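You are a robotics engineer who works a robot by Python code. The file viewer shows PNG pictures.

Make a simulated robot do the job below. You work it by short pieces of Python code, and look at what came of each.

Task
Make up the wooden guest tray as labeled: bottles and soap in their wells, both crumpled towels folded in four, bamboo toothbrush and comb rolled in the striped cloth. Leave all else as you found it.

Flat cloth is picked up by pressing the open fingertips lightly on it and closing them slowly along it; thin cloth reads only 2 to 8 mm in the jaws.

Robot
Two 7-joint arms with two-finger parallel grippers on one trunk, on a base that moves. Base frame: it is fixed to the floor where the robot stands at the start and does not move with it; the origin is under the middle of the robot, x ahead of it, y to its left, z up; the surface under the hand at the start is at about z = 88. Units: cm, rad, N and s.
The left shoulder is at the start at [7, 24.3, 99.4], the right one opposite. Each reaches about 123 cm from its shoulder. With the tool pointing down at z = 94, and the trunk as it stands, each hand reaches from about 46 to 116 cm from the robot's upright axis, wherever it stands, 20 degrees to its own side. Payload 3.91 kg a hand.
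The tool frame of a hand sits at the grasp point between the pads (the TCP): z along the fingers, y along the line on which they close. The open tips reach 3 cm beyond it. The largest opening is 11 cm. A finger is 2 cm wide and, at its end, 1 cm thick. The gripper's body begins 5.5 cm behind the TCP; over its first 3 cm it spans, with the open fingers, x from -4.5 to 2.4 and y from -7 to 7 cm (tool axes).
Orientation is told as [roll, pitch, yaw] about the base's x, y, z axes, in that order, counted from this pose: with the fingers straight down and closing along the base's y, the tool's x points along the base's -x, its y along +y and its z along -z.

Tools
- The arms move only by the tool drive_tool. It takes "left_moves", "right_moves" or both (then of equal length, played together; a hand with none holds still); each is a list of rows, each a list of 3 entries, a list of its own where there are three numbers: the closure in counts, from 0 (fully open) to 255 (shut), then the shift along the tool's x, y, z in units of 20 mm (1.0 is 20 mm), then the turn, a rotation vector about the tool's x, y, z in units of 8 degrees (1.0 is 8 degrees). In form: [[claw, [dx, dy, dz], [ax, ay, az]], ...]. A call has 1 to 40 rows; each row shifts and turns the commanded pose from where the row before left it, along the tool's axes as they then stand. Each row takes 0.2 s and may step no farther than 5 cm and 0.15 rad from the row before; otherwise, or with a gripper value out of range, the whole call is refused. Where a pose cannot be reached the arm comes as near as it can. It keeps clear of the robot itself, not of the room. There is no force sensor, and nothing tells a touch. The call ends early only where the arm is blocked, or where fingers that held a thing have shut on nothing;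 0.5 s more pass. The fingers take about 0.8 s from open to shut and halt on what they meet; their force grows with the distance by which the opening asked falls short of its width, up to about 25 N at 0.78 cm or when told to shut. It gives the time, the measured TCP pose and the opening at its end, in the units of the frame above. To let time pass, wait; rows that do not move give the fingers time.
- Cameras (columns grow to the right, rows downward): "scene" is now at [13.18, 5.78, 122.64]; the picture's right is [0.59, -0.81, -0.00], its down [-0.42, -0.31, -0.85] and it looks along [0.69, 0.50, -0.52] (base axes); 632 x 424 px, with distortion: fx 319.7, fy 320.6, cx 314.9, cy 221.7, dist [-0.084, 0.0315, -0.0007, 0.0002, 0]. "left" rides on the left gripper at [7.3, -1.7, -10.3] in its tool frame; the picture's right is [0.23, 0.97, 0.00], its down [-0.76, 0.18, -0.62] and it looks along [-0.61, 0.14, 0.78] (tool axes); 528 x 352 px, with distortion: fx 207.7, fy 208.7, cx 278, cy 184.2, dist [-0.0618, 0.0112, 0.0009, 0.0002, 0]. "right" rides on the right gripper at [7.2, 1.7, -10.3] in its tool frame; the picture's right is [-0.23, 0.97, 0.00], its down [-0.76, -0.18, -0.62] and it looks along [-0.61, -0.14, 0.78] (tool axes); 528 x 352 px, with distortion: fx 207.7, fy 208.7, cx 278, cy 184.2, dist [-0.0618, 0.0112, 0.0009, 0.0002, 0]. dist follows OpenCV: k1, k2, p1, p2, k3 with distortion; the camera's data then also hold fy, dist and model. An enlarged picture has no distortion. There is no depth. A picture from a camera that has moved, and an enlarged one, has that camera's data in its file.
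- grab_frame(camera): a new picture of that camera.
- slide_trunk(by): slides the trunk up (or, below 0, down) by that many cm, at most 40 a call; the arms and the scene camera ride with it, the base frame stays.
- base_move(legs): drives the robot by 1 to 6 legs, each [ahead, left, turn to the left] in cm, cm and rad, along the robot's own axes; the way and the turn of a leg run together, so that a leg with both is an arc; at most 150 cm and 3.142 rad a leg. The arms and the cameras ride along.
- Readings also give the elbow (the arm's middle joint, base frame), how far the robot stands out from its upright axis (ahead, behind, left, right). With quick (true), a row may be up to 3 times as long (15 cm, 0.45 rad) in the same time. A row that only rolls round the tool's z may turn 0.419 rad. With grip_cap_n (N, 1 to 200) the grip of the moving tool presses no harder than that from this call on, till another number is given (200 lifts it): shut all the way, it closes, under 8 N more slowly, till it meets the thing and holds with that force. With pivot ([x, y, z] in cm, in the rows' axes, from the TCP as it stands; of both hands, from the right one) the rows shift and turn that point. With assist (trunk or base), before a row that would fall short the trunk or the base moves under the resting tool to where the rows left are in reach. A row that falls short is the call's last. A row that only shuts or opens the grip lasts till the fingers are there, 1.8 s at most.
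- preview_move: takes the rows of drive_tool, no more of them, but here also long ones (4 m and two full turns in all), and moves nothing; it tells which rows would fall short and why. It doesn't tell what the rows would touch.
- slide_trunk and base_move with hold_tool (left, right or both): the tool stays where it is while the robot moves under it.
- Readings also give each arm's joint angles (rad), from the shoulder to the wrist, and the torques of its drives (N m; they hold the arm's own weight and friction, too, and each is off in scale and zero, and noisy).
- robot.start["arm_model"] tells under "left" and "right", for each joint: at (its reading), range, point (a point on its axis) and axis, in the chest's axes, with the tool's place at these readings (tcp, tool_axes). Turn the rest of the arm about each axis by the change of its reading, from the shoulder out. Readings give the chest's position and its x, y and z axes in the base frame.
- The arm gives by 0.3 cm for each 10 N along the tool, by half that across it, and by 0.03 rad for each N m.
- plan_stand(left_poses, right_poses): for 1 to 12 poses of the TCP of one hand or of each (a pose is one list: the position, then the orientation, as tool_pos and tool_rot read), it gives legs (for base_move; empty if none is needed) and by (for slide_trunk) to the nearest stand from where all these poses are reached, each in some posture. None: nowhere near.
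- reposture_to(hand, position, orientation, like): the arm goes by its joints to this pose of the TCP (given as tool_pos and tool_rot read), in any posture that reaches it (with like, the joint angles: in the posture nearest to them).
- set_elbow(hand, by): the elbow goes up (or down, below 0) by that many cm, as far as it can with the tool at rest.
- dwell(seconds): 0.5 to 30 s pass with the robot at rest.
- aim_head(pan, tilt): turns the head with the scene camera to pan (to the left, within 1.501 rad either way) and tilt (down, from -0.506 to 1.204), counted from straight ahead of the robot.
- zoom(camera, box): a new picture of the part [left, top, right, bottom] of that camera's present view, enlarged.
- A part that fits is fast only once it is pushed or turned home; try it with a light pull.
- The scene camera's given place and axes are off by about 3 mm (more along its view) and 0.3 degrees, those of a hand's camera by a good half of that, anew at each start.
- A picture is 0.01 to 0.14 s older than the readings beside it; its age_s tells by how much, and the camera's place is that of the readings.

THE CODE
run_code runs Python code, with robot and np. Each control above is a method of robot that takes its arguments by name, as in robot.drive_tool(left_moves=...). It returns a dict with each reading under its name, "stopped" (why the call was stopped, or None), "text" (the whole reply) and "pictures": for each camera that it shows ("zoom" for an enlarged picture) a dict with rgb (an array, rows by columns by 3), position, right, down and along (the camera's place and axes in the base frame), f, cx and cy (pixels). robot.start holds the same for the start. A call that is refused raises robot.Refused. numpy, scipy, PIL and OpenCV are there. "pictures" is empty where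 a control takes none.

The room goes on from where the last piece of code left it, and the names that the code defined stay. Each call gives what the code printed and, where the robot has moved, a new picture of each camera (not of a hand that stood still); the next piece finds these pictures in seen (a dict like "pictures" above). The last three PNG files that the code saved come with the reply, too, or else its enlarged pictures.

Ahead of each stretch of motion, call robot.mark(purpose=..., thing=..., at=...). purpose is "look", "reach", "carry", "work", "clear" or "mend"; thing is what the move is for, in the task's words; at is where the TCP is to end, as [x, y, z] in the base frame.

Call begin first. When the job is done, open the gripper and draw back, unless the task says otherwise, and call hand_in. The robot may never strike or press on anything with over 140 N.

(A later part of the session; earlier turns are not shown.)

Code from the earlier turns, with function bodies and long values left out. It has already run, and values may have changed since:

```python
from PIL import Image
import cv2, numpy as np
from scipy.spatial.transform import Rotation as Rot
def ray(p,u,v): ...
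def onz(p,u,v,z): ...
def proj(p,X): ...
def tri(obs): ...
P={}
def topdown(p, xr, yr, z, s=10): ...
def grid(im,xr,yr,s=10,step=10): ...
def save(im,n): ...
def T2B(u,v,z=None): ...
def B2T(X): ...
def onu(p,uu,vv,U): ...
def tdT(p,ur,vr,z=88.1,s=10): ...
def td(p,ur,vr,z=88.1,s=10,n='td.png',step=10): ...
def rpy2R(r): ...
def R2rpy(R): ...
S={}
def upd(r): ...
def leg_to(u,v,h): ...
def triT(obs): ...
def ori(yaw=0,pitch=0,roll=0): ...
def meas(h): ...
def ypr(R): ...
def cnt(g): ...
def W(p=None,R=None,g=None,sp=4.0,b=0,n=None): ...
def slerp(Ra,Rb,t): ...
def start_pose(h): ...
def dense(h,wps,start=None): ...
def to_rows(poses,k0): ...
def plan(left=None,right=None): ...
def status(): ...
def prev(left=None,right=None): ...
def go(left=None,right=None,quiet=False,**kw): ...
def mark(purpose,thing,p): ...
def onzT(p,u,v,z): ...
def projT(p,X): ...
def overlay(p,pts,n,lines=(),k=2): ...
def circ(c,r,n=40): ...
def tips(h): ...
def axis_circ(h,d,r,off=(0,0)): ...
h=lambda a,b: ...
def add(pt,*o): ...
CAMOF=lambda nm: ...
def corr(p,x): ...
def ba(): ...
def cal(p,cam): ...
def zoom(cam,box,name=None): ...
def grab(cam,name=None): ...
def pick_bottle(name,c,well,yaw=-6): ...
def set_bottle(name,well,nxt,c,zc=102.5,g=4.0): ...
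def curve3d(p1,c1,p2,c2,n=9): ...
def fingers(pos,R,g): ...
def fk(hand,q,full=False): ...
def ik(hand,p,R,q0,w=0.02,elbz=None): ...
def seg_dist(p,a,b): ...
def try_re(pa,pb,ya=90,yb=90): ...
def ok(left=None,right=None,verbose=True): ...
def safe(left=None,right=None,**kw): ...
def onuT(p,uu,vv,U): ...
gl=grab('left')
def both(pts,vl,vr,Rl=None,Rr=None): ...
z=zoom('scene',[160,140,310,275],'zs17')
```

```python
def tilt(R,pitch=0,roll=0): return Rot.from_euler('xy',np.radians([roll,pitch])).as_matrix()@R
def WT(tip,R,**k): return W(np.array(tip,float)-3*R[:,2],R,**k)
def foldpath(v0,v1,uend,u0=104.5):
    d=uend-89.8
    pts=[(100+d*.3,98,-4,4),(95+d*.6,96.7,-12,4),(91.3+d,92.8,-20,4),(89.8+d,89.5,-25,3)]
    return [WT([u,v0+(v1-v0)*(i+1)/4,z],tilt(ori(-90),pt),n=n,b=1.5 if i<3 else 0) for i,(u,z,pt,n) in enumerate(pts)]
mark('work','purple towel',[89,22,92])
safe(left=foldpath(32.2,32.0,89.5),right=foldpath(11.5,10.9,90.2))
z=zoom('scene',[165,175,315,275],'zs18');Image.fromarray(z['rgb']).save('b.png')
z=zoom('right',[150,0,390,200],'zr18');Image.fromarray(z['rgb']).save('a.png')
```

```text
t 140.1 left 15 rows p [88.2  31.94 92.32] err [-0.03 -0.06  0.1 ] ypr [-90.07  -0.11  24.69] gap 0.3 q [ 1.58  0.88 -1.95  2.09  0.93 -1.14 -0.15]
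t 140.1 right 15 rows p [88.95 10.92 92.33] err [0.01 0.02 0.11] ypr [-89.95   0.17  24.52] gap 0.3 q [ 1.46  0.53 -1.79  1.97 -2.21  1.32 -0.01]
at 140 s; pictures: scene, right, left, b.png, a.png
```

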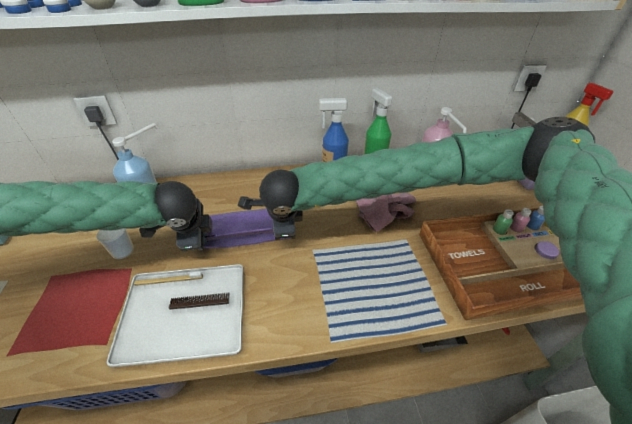

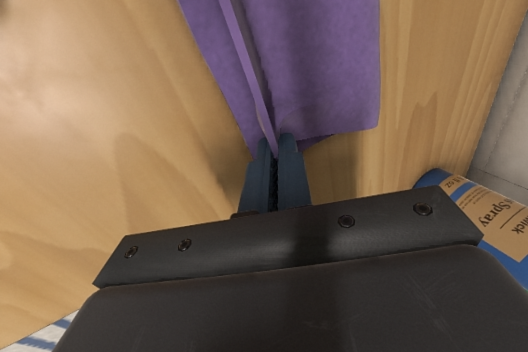

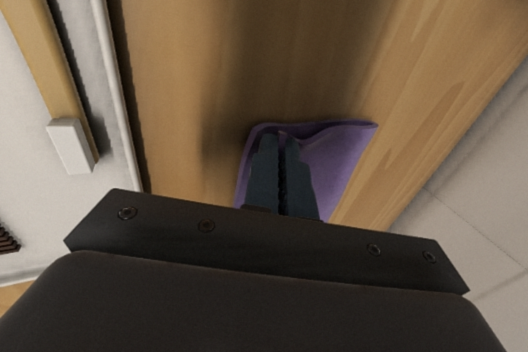

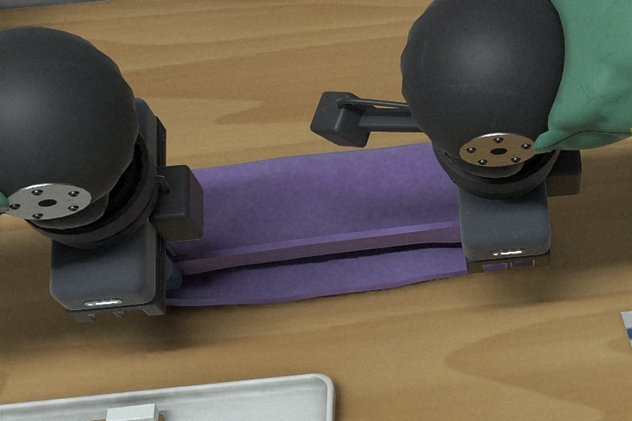

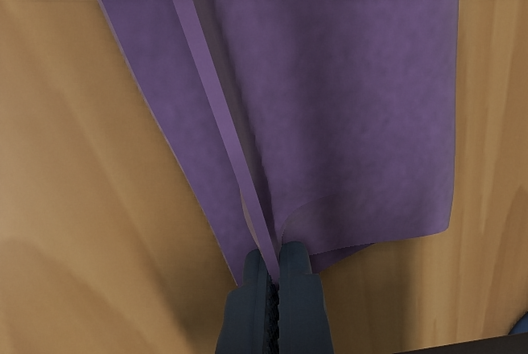

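```python
print('crease',onzT(P['zr18'],452,230,88.8),onzT(P['zr18'],457,20,88.8),'edge',onzT(P['zr18'],225,270,88.3),onzT(P['zr18'],105,10,88.3))
pl,Rl=meas('left');pr,Rr=meas('right')
mark('clear','purple towel',[80,22,104])
safe(left=[W(g=1.8,n=3),W(pl-5*Rl[:,2],n=4,b=2),W([80,46,106],tilt(ori(-70),-5),2.5,n=6)],
     right=[W(g=1.8,n=3),W(pr-5*Rr[:,2],n=4,b=2),W([88,14,106],tilt(ori(-50),-5),3.5,n=6)])
z=zoom('scene',[170,185,310,275],'zs19');Image.fromarray(z['rgb']).save('b.png')
td(z,(82,104),(4,40),88.6,16,'a.png',2)
```

```text
crease [100.75   8.4   88.8 ] [100.16  17.54  88.8 ] edge [88.09 11.28 88.3 ] [87.46 20.24 88.3 ]
t 144.0 left 13 rows p [ 79.83  45.98 105.99] err [-0.17 -0.02 -0.01] ypr [-70.02  -1.6    4.93] gap 2.46 q [ 1.79  1.2  -1.87  2.19  1.5  -1.4  -0.22]
t 144.0 right 13 rows p [ 87.81  14.01 106.03] err [-0.19  0.01  0.03] ypr [-50.13  -3.32   4.3 ] gap 3.51 q [ 1.65  0.48 -1.7   1.89 -1.64  1.44 -0.87]
at 144 s; pictures: scene, right, left, b.png, a.png
```

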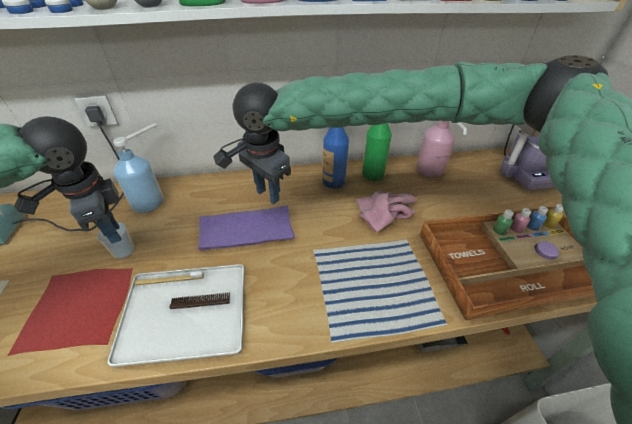

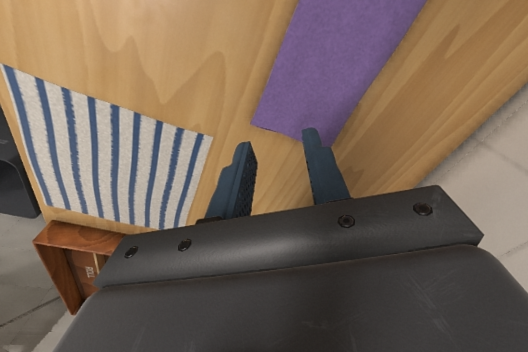

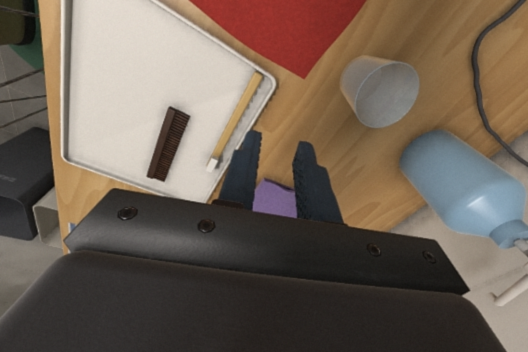

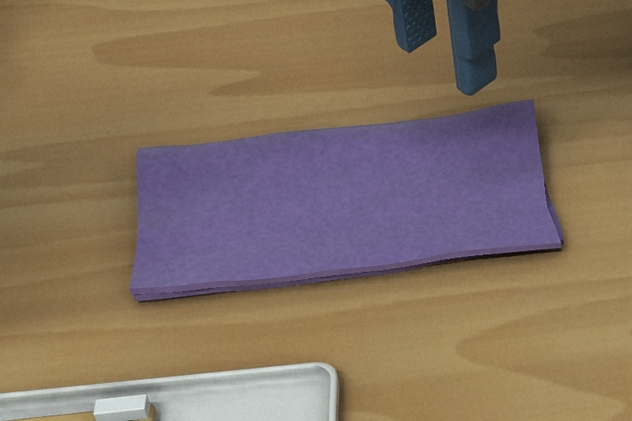

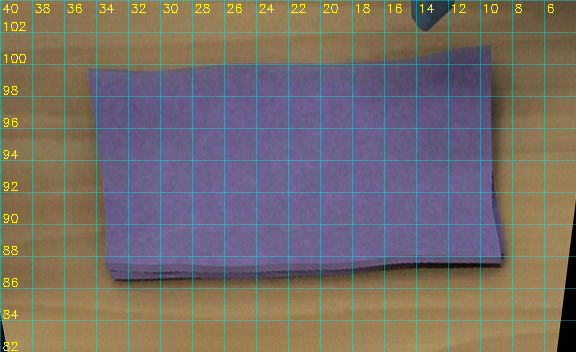

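```python
def pinch_pose(pin,d,g,th):
    """pin: inner edge of the pinning fingertip; d: horizontal unit vector from it to the outer finger; tilt th lowers the outer finger. returns TCP offset fn"""
    d=np.array([d[0],d[1],0.]);d/=np.linalg.norm(d); ax=np.cross([0,0,1.],d)
    Rt=Rot.from_rotvec(ax*np.radians(th)).as_matrix()
    y=Rt@d; zt=Rt@np.array([0,0,-1.])
    return np.array(pin,float)+y*g/2-3*zt, Rt
def PW(pin,d,g,th,yaw,gcmd=None,**k):
    p,Rt=pinch_pose(pin,d,g,th); return W(p,Rt@ori(yaw),g if gcmd is None else gcmd,**k)
pin=np.array([93.3,30.2,88.65])
w=PW(pin+[0,0,3],(0,1),4.4,7,0,sp=2.5)
mark('reach','purple towel end',w['p']-[0,0,3])
safe(right=[W(w['p']+[0,0,4],w['R'],4.4,sp=4,b=3),w])
w0=PW(pin,(0,1),4.4,7,0)
z=zoom('right',[175,50,385,200],'zr20')
overlay(z,[],'a.png',fingers(w0['p'],w0['R'],4.4))
z=zoom('scene',[170,190,260,262],'zs20');overlay(z,tips('right'),'b.png',fingers(w0['p'],w0['R'],4.4),k=1)
print(S['right_joint torques'])
```

```text
t 146.9 right 9 rows p [93.41 32.6  94.24] err [ 0.11 -0.15 -0.12] ypr [-0.34  0.29 -7.1 ] gap 4.41 q [ 1.53  0.05 -1.78  1.38 -1.6   1.47 -1.8 ]
[47.5, 2.02, 16.76, -4.12, 0.01, 0.05, 0.59]
at 147 s; pictures: scene, right, a.png, b.png
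```

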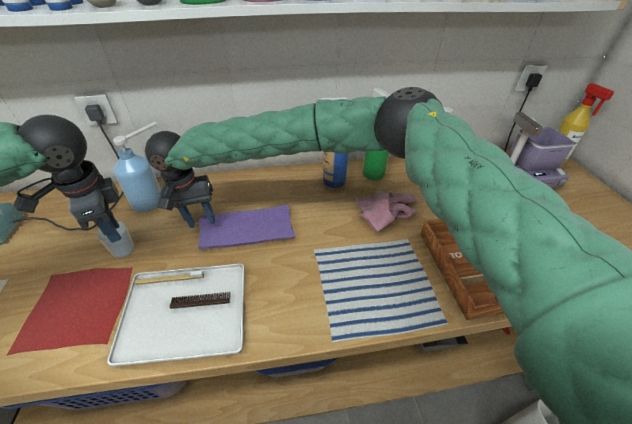

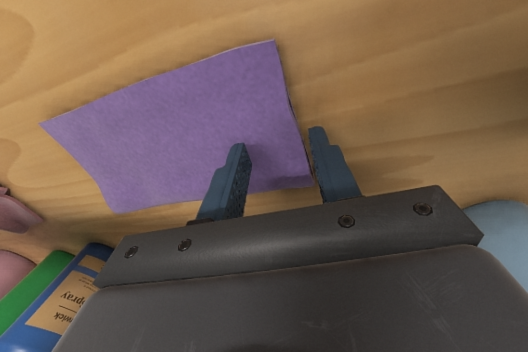

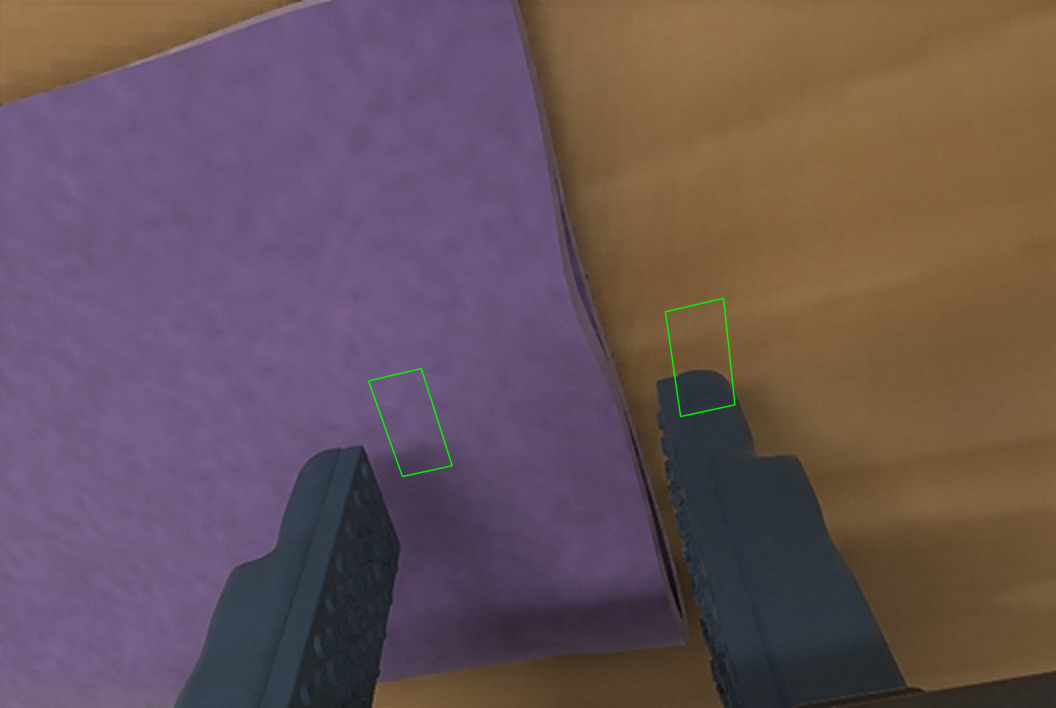

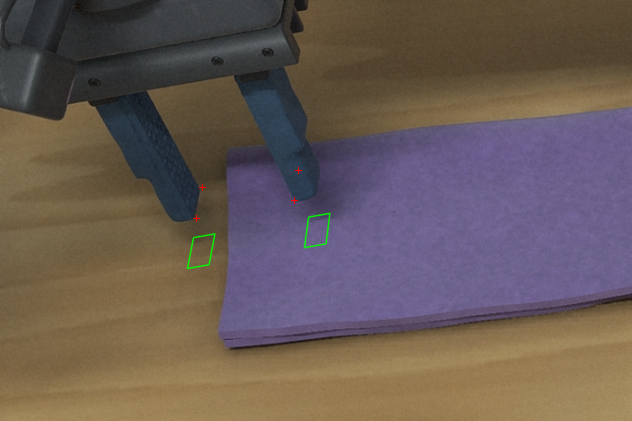

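```python
def sweep(p1,p2,ur,vr,zs):
    out=[]
    for z in zs:
        a=tdT(p1,ur,vr,z,12).astype('f4').mean(2);b=tdT(p2,ur,vr,z,12).astype('f4').mean(2)
        f=lambda x:(cv2.GaussianBlur(x,(0,0),1.5)-cv2.GaussianBlur(x,(0,0),8))[10:-10,10:-10]
        a,b=f(a),f(b); out.append((a*b).sum()/np.sqrt((a*a).sum()*(b*b).sum()))
    i=int(np.argmax(out));return zs[i],out[i]
print(triT([(grab('right'),275,41),(P['zs20'],219,333)]))
print(sweep(cal(P['r0'],'right'),cal(P['s1'],'scene'),(66,78),(-14,0),np.arange(87,89,.05)))
pin=np.array([93.3,29.7,88.65])
go(right=[PW(pin,(0,1),4.4,7,0,sp=1.0)])
print(S['right_joint torques'])
z=zoom('scene',[175,205,245,255],'zs21');overlay(z,[],'b.png',k=1)
z=zoom('right',[205,90,355,200],'zr21');overlay(z,[],'a.png',k=1)
```

```text
(array([86.89, 33.19, 89.21]), [0.02, 0.02])
(np.float64(88.04999999999994), np.float32(0.91634697))
t 147.8 right 3 rows p [93.32 32.34 91.42] err [0.02 0.09 0.06] ypr [ 0.17 -0.11 -7.22] gap 4.41 q [ 1.51  0.05 -1.8   1.38 -1.63  1.44 -1.81]
[46.48, 2.64, 14.93, -3.96, -0.25, -0.11, 0.36]
at 148 s; pictures: scene, right, b.png, a.png
```

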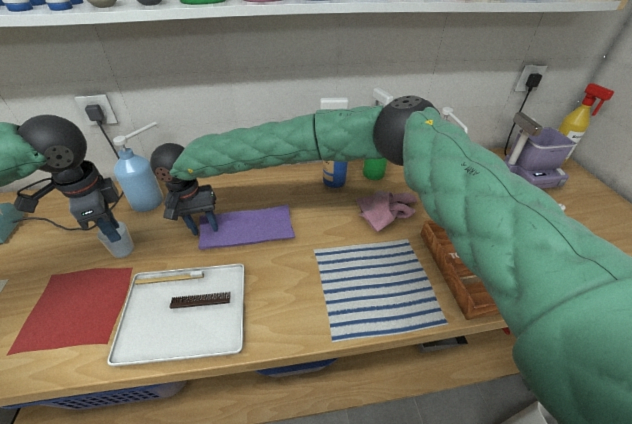

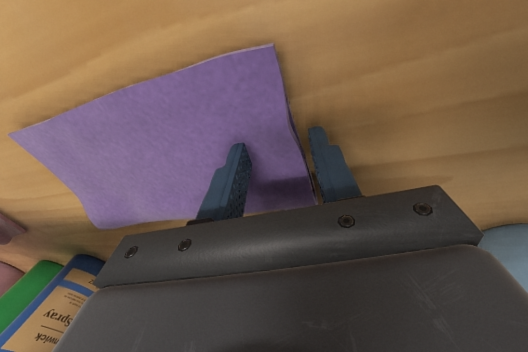

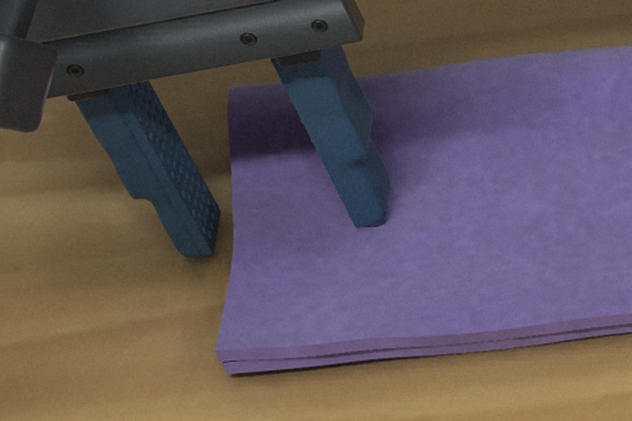

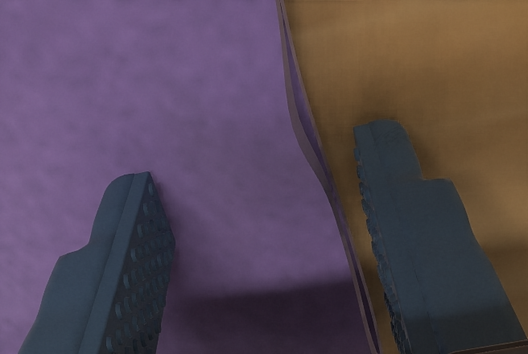

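```python
pin=np.array([93.3,29.75,88.48])
wp=[PW(pin,(0,1),4.4,7,0,n=1)]
for g,th in [(4.0,7.5),(3.6,8),(3.2,9),(2.8,10),(2.4,11),(2.0,12.5),(1.6,14)]: wp.append(PW(pin,(0,1),g,th,0,n=1))
wp.append(PW(pin,(0,1),1.3,14,0,gcmd=0,n=1)); wp.append(W(n=2))
mark('work','purple towel end',wp[-2]['p'])
go(right=wp)
print(S['right_joint torques'])
z=zoom('scene',[175,205,245,255],'zs21');overlay(z,[],'b.png',k=1)
z=zoom('right',[205,60,375,200],'zr21');overlay(z,[],'a.png',k=1)
```

```text
t 150.4 right 11 rows p [93.27 31.07 91.38] err [-0.03 -0.03  0.15] ypr [ -0.06   0.   -13.98] gap 1.08 q [ 1.53  0.02 -1.84  1.35 -1.62  1.52 -1.8 ]
[43.6, 2.69, 13.53, -4.5, 0.05, -0.12, 0.45]
at 150 s; pictures: scene, right, b.png, a.png
```

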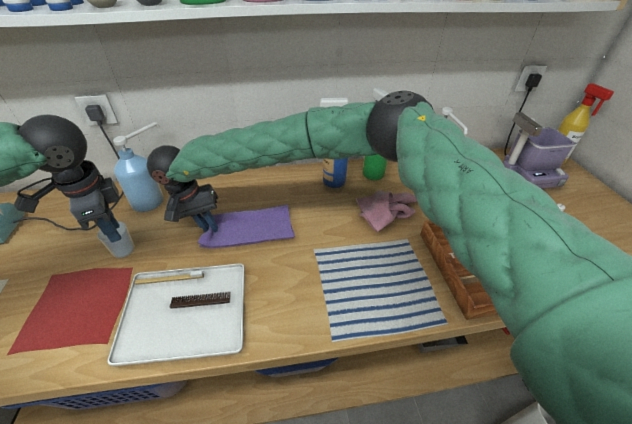

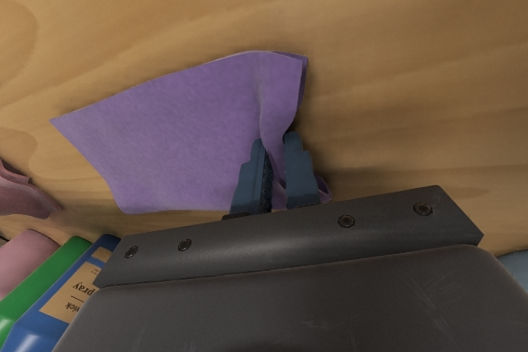

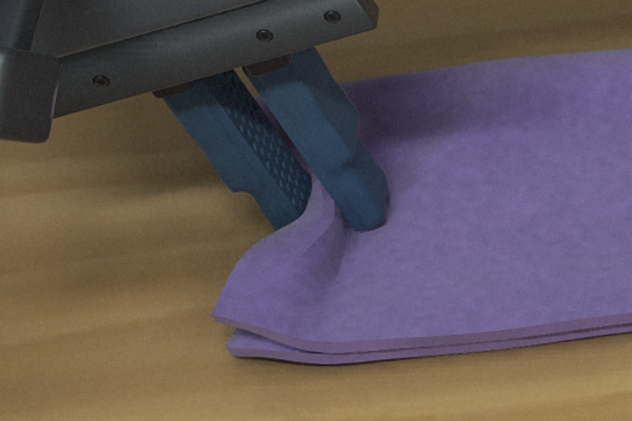

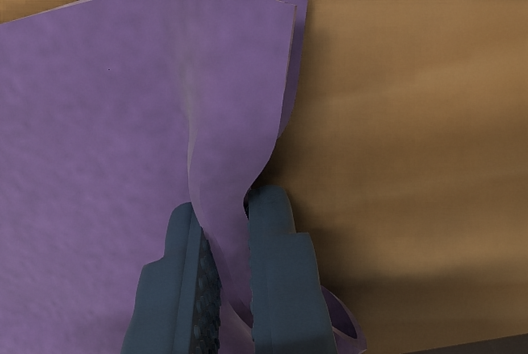

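```python
mark('work','purple towel',[94,11,93])
safe(right=[WT([93.3,28.3,93.8],ori(0,0,-12),n=4,b=2),WT([93.6,21,97.2],ori(0,0,3),n=5,b=2),WT([93.8,16,95],ori(0,0,18),n=4)])
z=zoom('scene',[190,175,310,260],'zs22');overlay(z,[],'b.png',k=1)
z=zoom('right',[150,20,420,220],'zr22');overlay(z,[],'a.png',k=1)
```

```text
t 153.4 right 13 rows p [93.8  15.02 97.67] err [ 0.   -0.06 -0.18] ypr [-0.06  0.11 18.22] gap 0.81 q [ 1.46  0.51 -1.62  1.71 -1.57  1.18 -1.97]
at 154 s; pictures: scene, right, b.png, a.png
```

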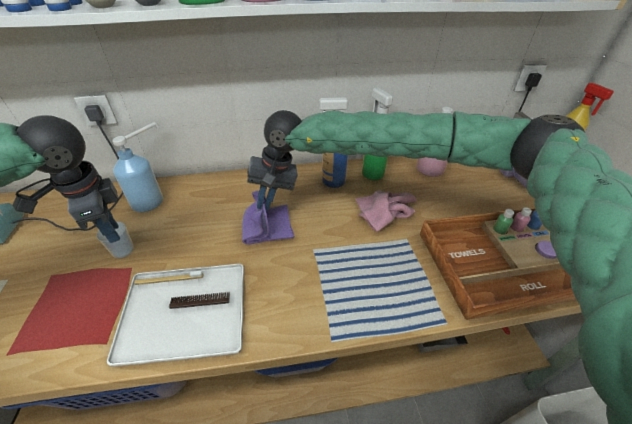

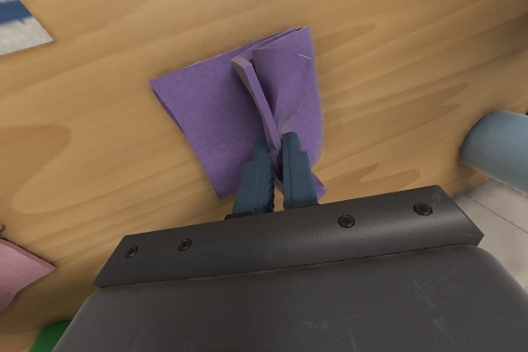

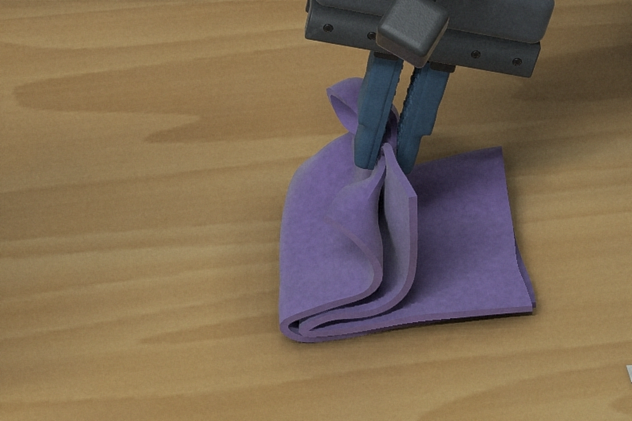

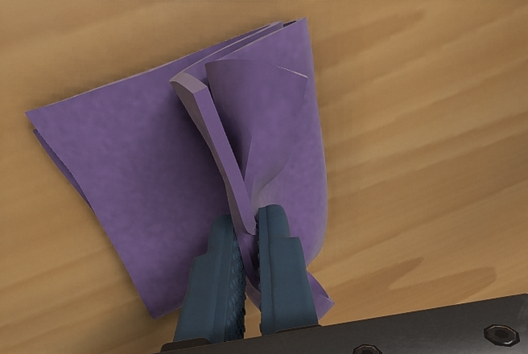

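```python
safe(right=[WT([93.9,13.6,92.5],ori(0,0,29),n=3,b=1),WT([94.0,12.4,90.3],ori(0,0,38),n=3)])
z=zoom('scene',[215,185,315,255],'zs23');overlay(z,[],'b.png',k=1)
z=zoom('right',[150,20,420,220],'zr23');overlay(z,[],'a.png',k=1)
td(grab('right'),(84,102),(4,26),88.9,20,'c.png',2)
```

```text
t 156.0 right 6 rows p [93.99 10.59 92.6 ] err [-0.01  0.03 -0.06] ypr [ 0.17 -0.4  37.99] gap 0.81 q [ 1.26  0.66 -1.52  1.72 -1.45  0.9  -2.24]
at 156 s; pictures: scene, right, b.png, a.png, c.png
```

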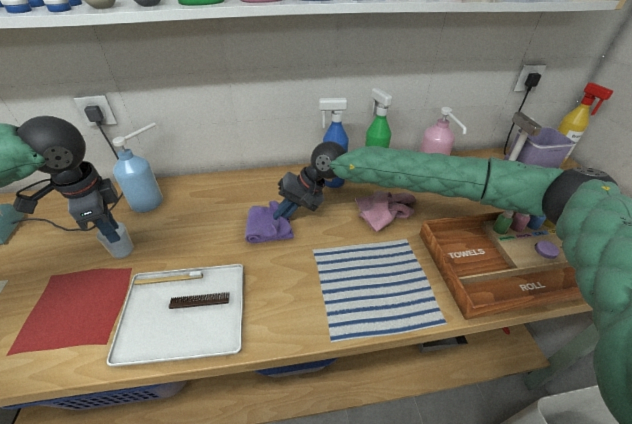

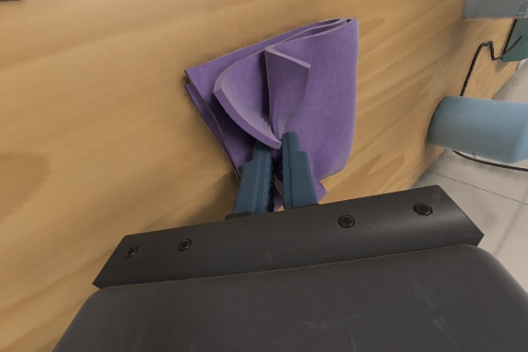

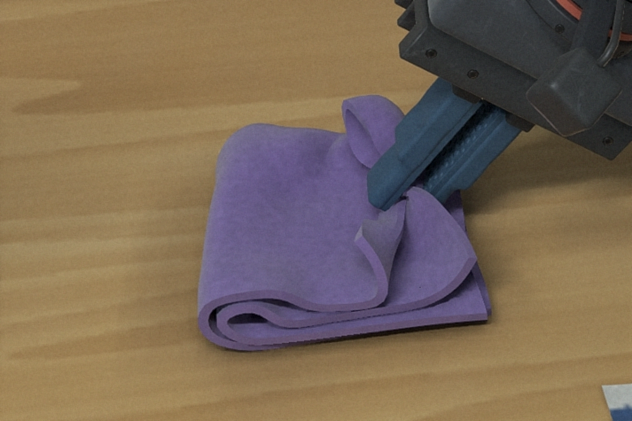

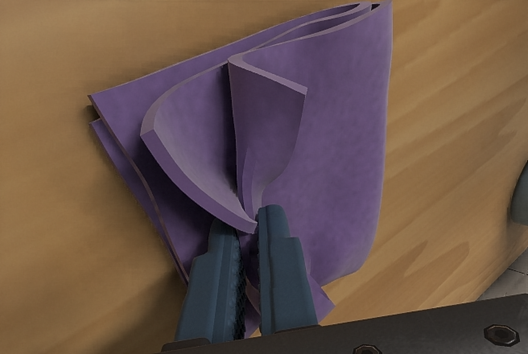

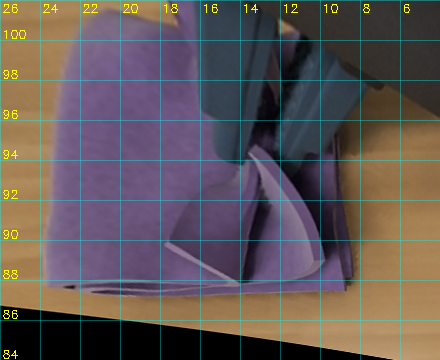

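```python
mark('clear','purple towel',[94,5,98])
safe(right=[WT([94.0,12.0,90.7],ori(0,0,38),g=2.4,n=3),WT([94.0,7.0,91.2],ori(0,0,34),n=5,b=1),WT([94,7.0,95],ori(0,0,15),g=4.5,n=3)])
z=zoom('scene',[215,185,315,255],'zs24');overlay(z,[],'b.png',k=1)
z=zoom('right',[190,20,460,220],'zr24');overlay(z,[],'a.png',k=1)
```

```text
t 158.7 right 11 rows p [94.04  6.2  97.96] err [ 0.04 -0.02  0.06] ypr [-0.11  0.23 15.01] gap 4.5 q [ 1.47  0.64 -1.63  1.76 -1.56  1.23 -2.05]
at 159 s; pictures: scene, right, b.png, a.png
```

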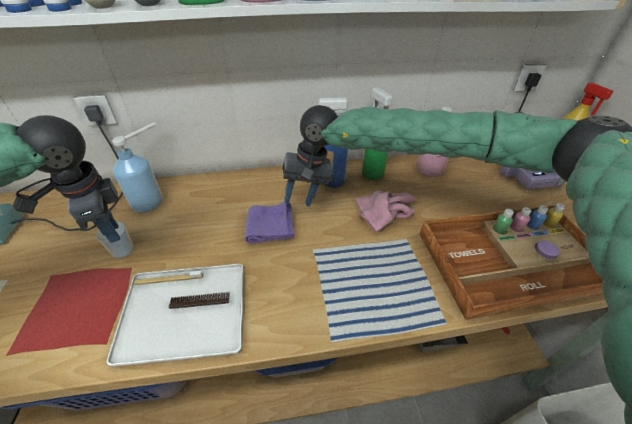

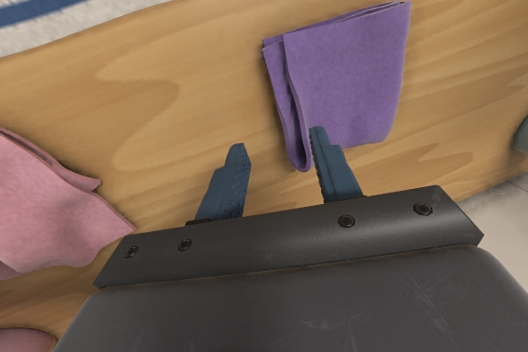

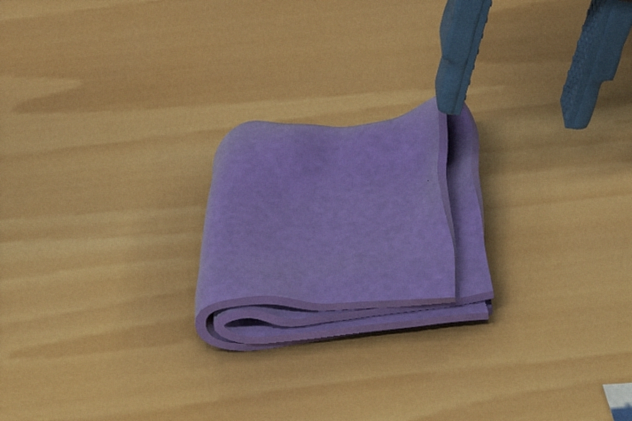

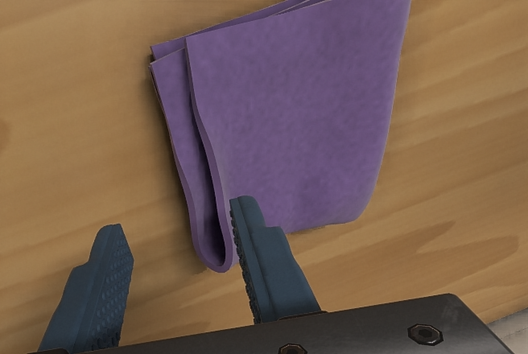

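```python
gr=grab('right')
print(triT([(P['zs24'],457,298),(P['zr24'],186,38)]),triT([(P['zs24'],493,293),(P['zr24'],151,64)]),onzT(P['zr24'],175,180,88.6))
pin=np.array([94.0,14.4,89.2])
w0=PW(pin,(0,-1),6.3,11.5,0)
mark('reach','folded purple towel',w0['p'])
safe(right=[PW(pin+[0,0,3.0],(0,-1),6.3,11.5,0,sp=2,b=2),PW(pin,(0,-1),6.3,11.5,0,sp=1.2)])
print(S['right_joint torques'])
z=zoom('scene',[225,190,315,255],'zs25');overlay(z,[],'b.png',k=1)
z=zoom('right',[170,40,420,220],'zr25');overlay(z,[],'a.png',k=1)
```

```text
(array([87.48, 10.12, 90.13]), [0.05, 0.05]) (array([88.08,  8.48, 89.57]), [0.02, 0.02]) [93.99  8.42 88.6 ]
t 160.6 right 6 rows p [94.01 10.89 91.75] err [0.01 0.18 0.24] ypr [-0.06 -0.   11.4 ] gap 6.33 q [ 1.42  0.53 -1.68  1.69 -1.65  1.22 -1.99]
[39.86, 4.42, 10.9, -2.93, -0.27, 0.35, 0.46]
at 161 s; pictures: scene, right, b.png, a.png
```

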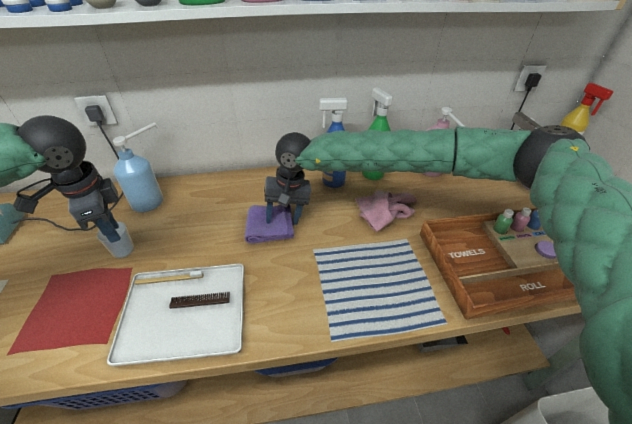

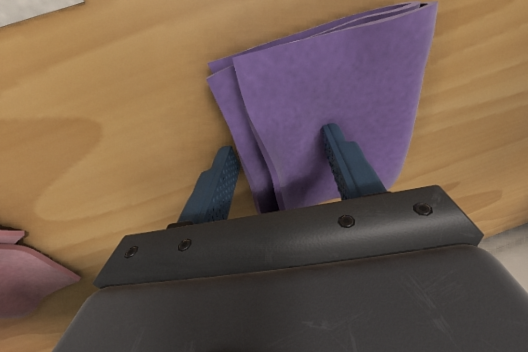

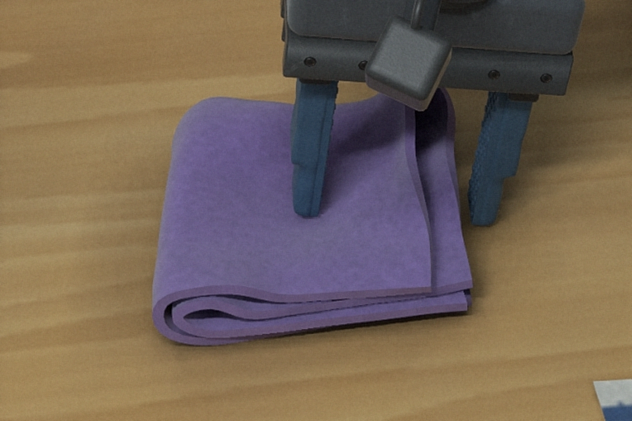

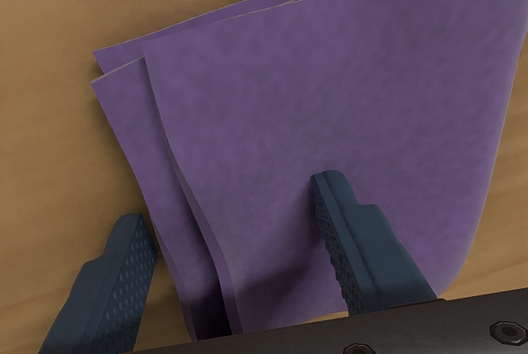

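```python
pin=np.array([94.0,14.55,89.36])
wp=[]
for g,th in [(5.8,12.3),(5.3,13.3),(4.8,14.5),(4.3,16),(3.8,17.5),(3.3,19),(2.8,20)]: wp.append(PW(pin,(0,-1),g,th,0,n=1))
wp.append(PW(pin,(0,-1),2.3,20,0,gcmd=0,n=1)); wp.append(W(n=2))
mark('work','folded purple towel',wp[-2]['p'])
go(right=wp)
print(S['right_joint torques'])
z=zoom('scene',[225,190,315,255],'zs25');overlay(z,[],'b.png',k=1)
z=zoom('right',[170,40,420,220],'zr25');overlay(z,[],'a.png',k=1)
```

```text
t 163.1 right 10 rows p [94.05 12.42 91.9 ] err [ 0.05 -0.03  0.11] ypr [ 0.06  0.   20.51] gap 1.38 q [ 1.38  0.55 -1.64  1.7  -1.6   1.1  -2.04]
[37.32, 4.82, 11.56, -1.67, 0.15, 0.38, 0.42]
at 163 s; pictures: scene, right, b.png, a.png
```

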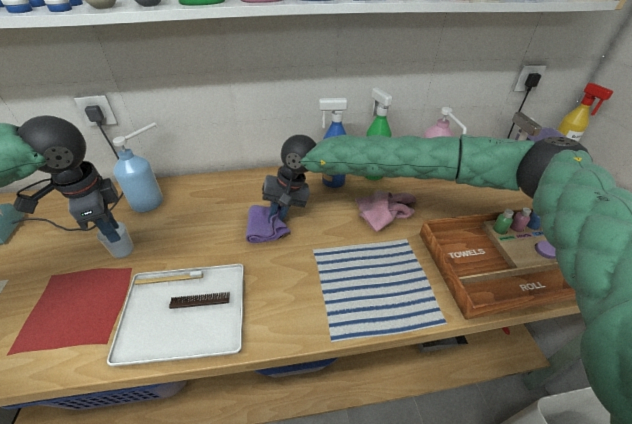

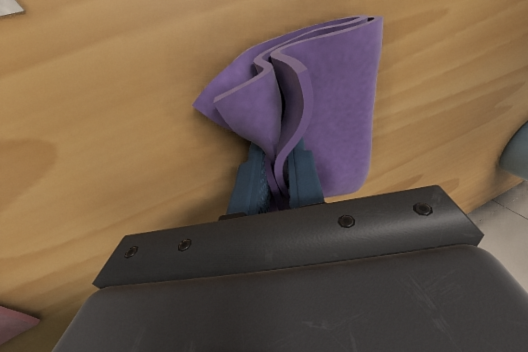

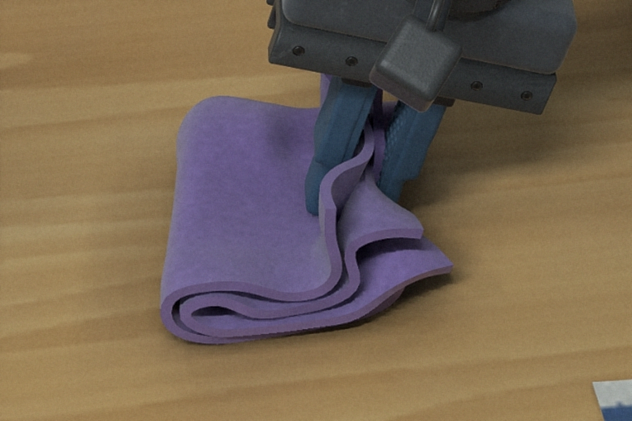

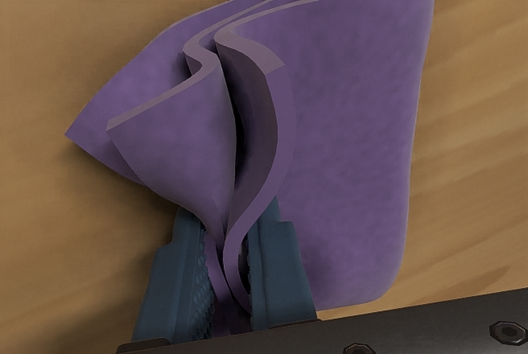

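```python
mark('carry','folded purple towel',[76,-34.5,93])
safe(right=[WT([94,15.0,93.5],ori(0,0,15),n=5)])
z=zoom('scene',[225,185,315,250],'zs26');overlay(z,[],'b.png',k=1)
z=zoom('right',[170,20,420,200],'zr26');overlay(z,[],'a.png',k=1)
```

```text
t 164.7 right 5 rows p [93.96 14.14 95.97] err [-0.04 -0.08 -0.43] ypr [ 0.06 -0.11 14.38] gap 1.32 q [ 1.45  0.5  -1.65  1.7  -1.6   1.21 -1.97]
at 165 s; pictures: scene, right, b.png, a.png
```

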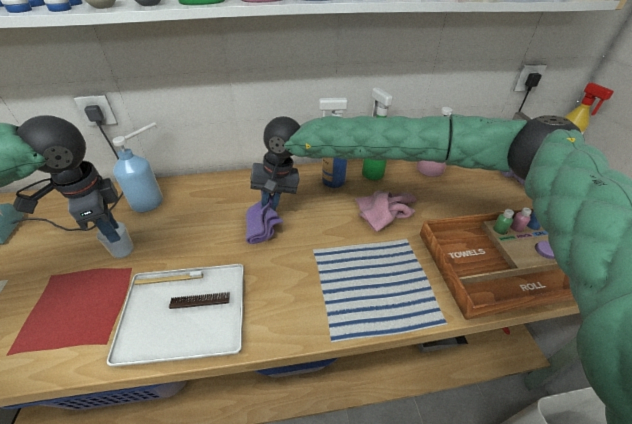

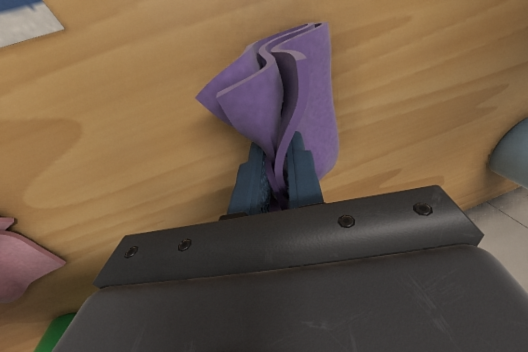

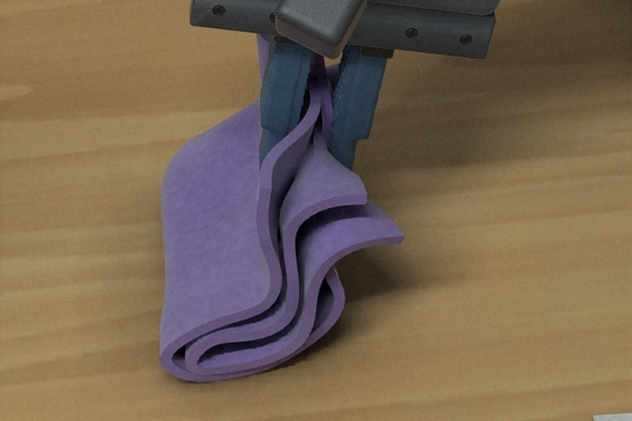

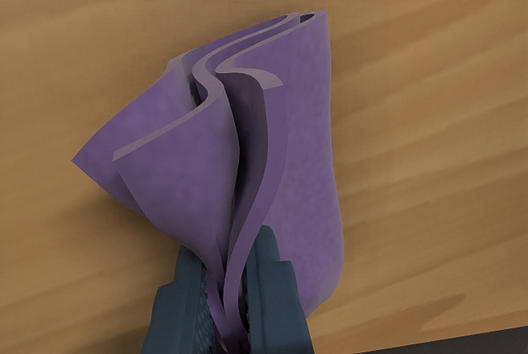

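```python
Rt=lambda a: tilt(ori(-88.5),-a)
safe(right=[WT([93,14,104],ori(-12,0,8),sp=2.5,b=4),WT([80,-34.5,104.5],Rt(8),sp=3.5,b=2),WT([80,-34.5,101],Rt(8),sp=1.5)])
z=zoom('scene',[410,150,540,290],'zs27');overlay(z,[],'b.png',k=1)
gr=grab('right','r27')
td(gr,(64,90),(-48,-22),88.6,20,'c.png',2)
```

```text
t 170.4 right 22 rows p [ 79.6  -34.42 103.91] err [ 0.01  0.08 -0.06] ypr [-88.52  -0.11   7.91] gap 1.23 q [ 1.59  1.37 -1.68  2.11 -1.71  1.38 -0.85]
at 170 s; pictures: scene, right, b.png, c.png
```

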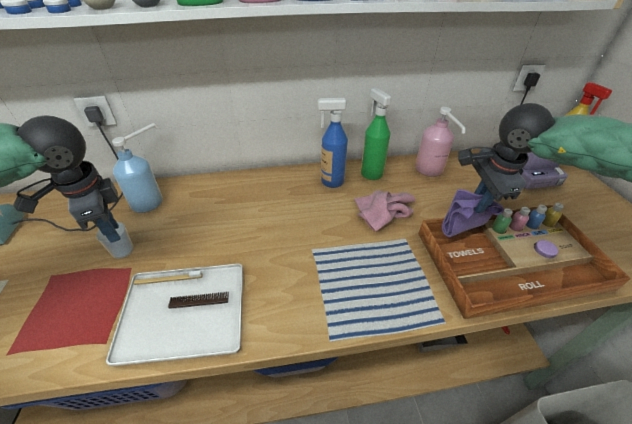

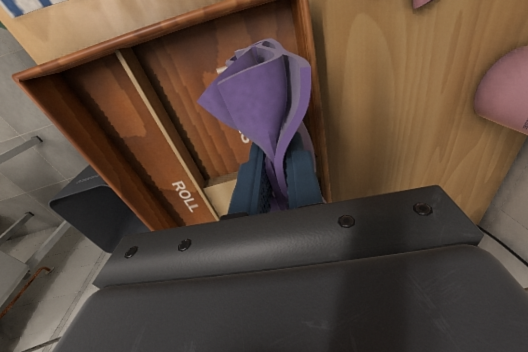

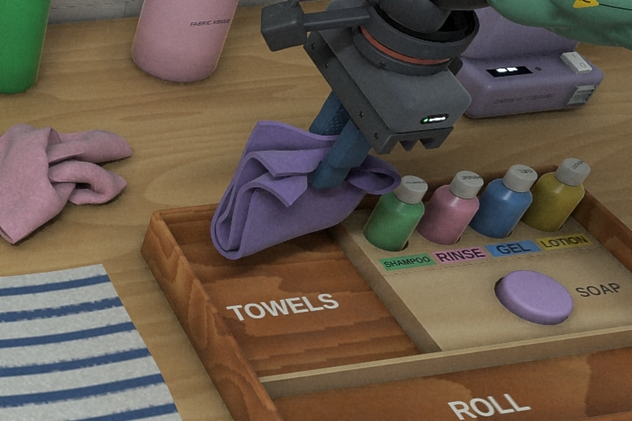

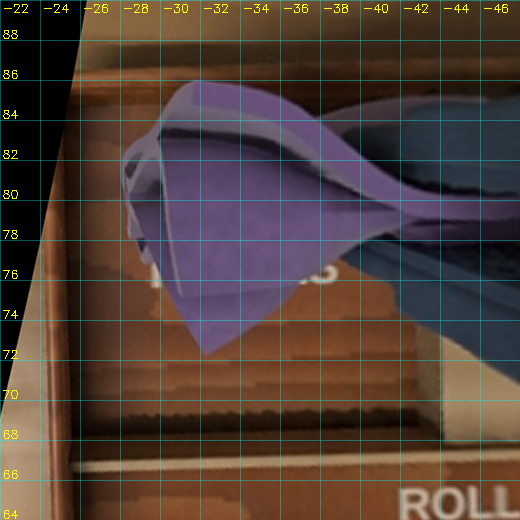

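```python
safe(right=[WT([82,-34.2,97],Rt(6),n=3,b=1),WT([81,-34.25,95.2],Rt(9),n=2,b=1),WT([78,-34.3,92.8],Rt(16),n=3,b=1),WT([74.8,-34.4,90.2],Rt(24),n=4)])
z=zoom('scene',[410,170,520,290],'zs28');overlay(z,[],'b.png',k=1)
z=zoom('right',[130,0,420,200],'zr28');overlay(z,[],'a.png',k=1)
print(S['right_joint torques'])
```

```text
t 173.2 right 12 rows p [ 73.55 -34.4   93.06] err [-0.03  0.    0.12] ypr [-88.46  -0.57  24.01] gap 1.23 q [ 1.41  1.5  -1.79  2.28 -2.19  1.01 -0.65]
[14.44, 7.81, 11.92, -0.59, -0.13, -0.1, 0.48]
at 173 s; pictures: scene, right, b.png, a.png
```

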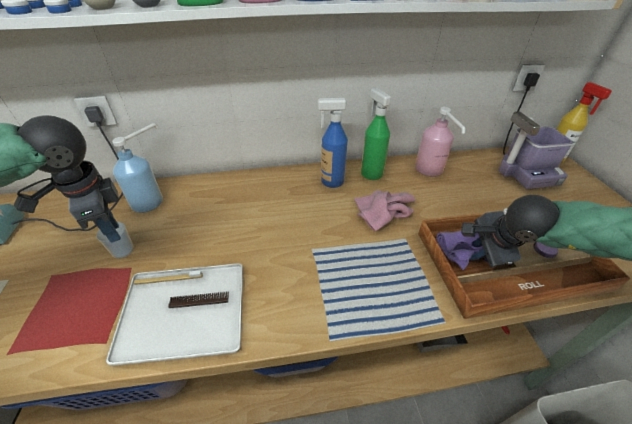

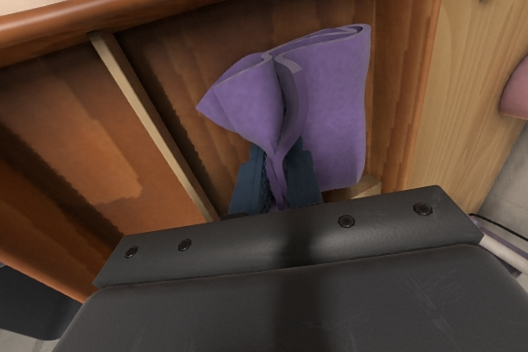

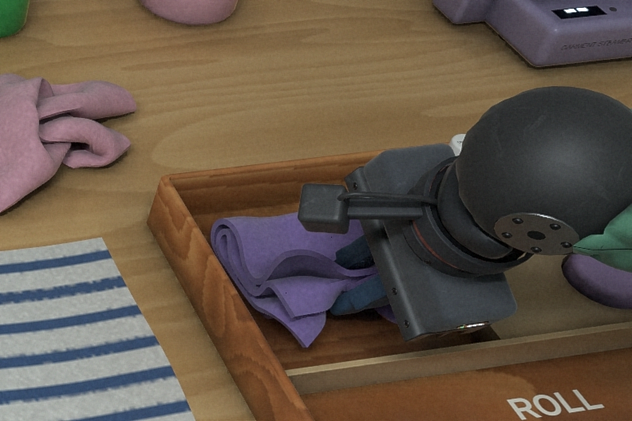

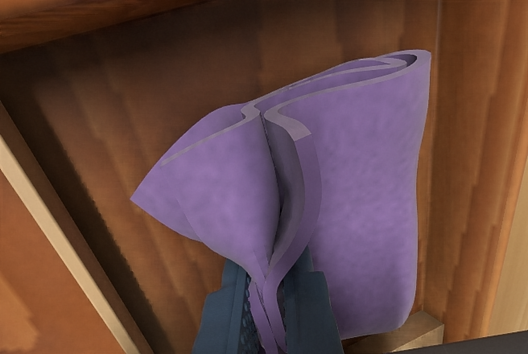

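```python
pin=np.array([75.35,-34.4,90.55]); dd=(-1,-0.026)
mark('clear','folded purple towel',[70,-34.4,100])
safe(right=[PW(pin,dd,3.0,19,-88.5,n=3),PW(pin+[0,0,.1],dd,4.5,13,-88.5,n=3),PW(pin+[-.6,0,2.4],dd,4.5,6,-88.5,n=3,b=.8),PW(pin+[-4,0,3],dd,4.5,4,-88.5,n=3,b=1),WT([70,-33,99],ori(-88.5),n=3)])
z=zoom('scene',[410,190,520,290],'zs29');overlay(z,[],'b.png',k=1)
z=zoom('right',[200,0,490,200],'zr29');overlay(z,[],'a.png',k=1)
```

```text
t 177.1 right 15 rows p [ 70.01 -33.05 101.9 ] err [ 0.01 -0.05 -0.1 ] ypr [-88.46   0.     0.11] gap 4.53 q [ 1.57  1.46 -1.71  2.26 -1.67  1.46 -0.8 ]
at 177 s; pictures: scene, right, b.png, a.png
```

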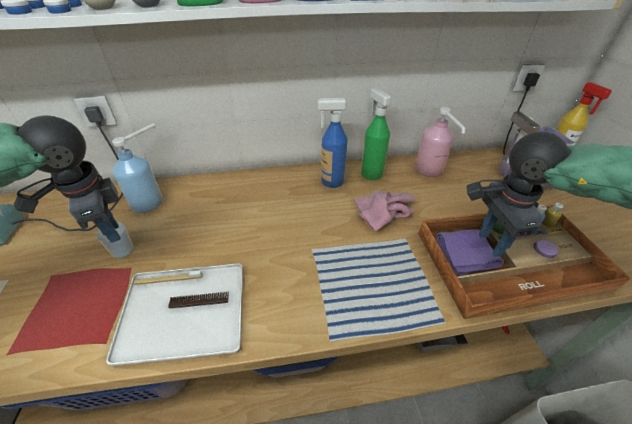

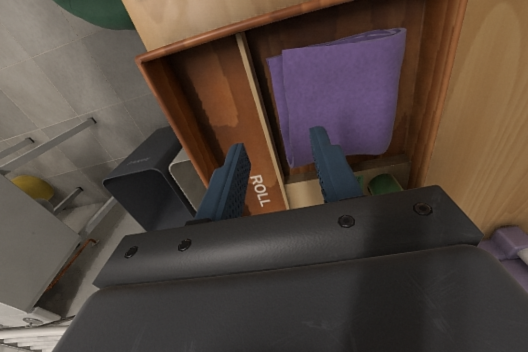

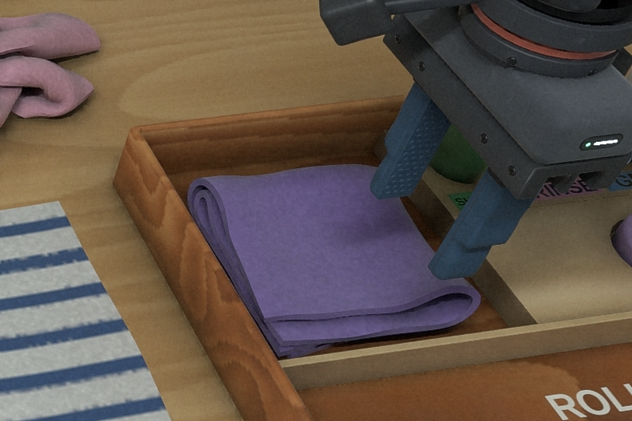

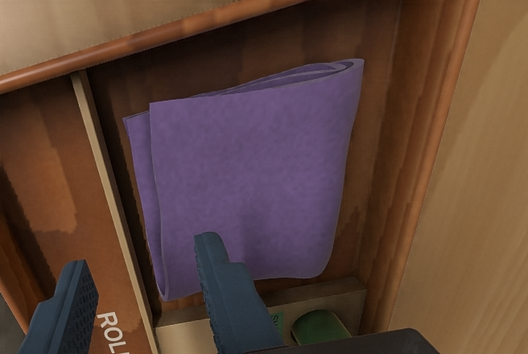

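```python
grab('right','r29')
z=zoom('scene',[440,250,490,285]);overlay(z,[],'a.png',k=1)
z=zoom('scene',[348,185,422,235],'zs_pink');overlay(z,[],'b.png',k=2)
i1=grid(tdT(cal(P['r2'],'right'),(84,108),(-30,-6),89,22),(84,108),(-30,-6),22,4)
i2=grid(tdT(P['zs_pink'],(84,108),(-30,-6),89,22),(84,108),(-30,-6),22,4)
save(np.hstack([i1,i2]),'c.png')
```

```text
at 177 s; pictures: a.png, b.png, c.png
```

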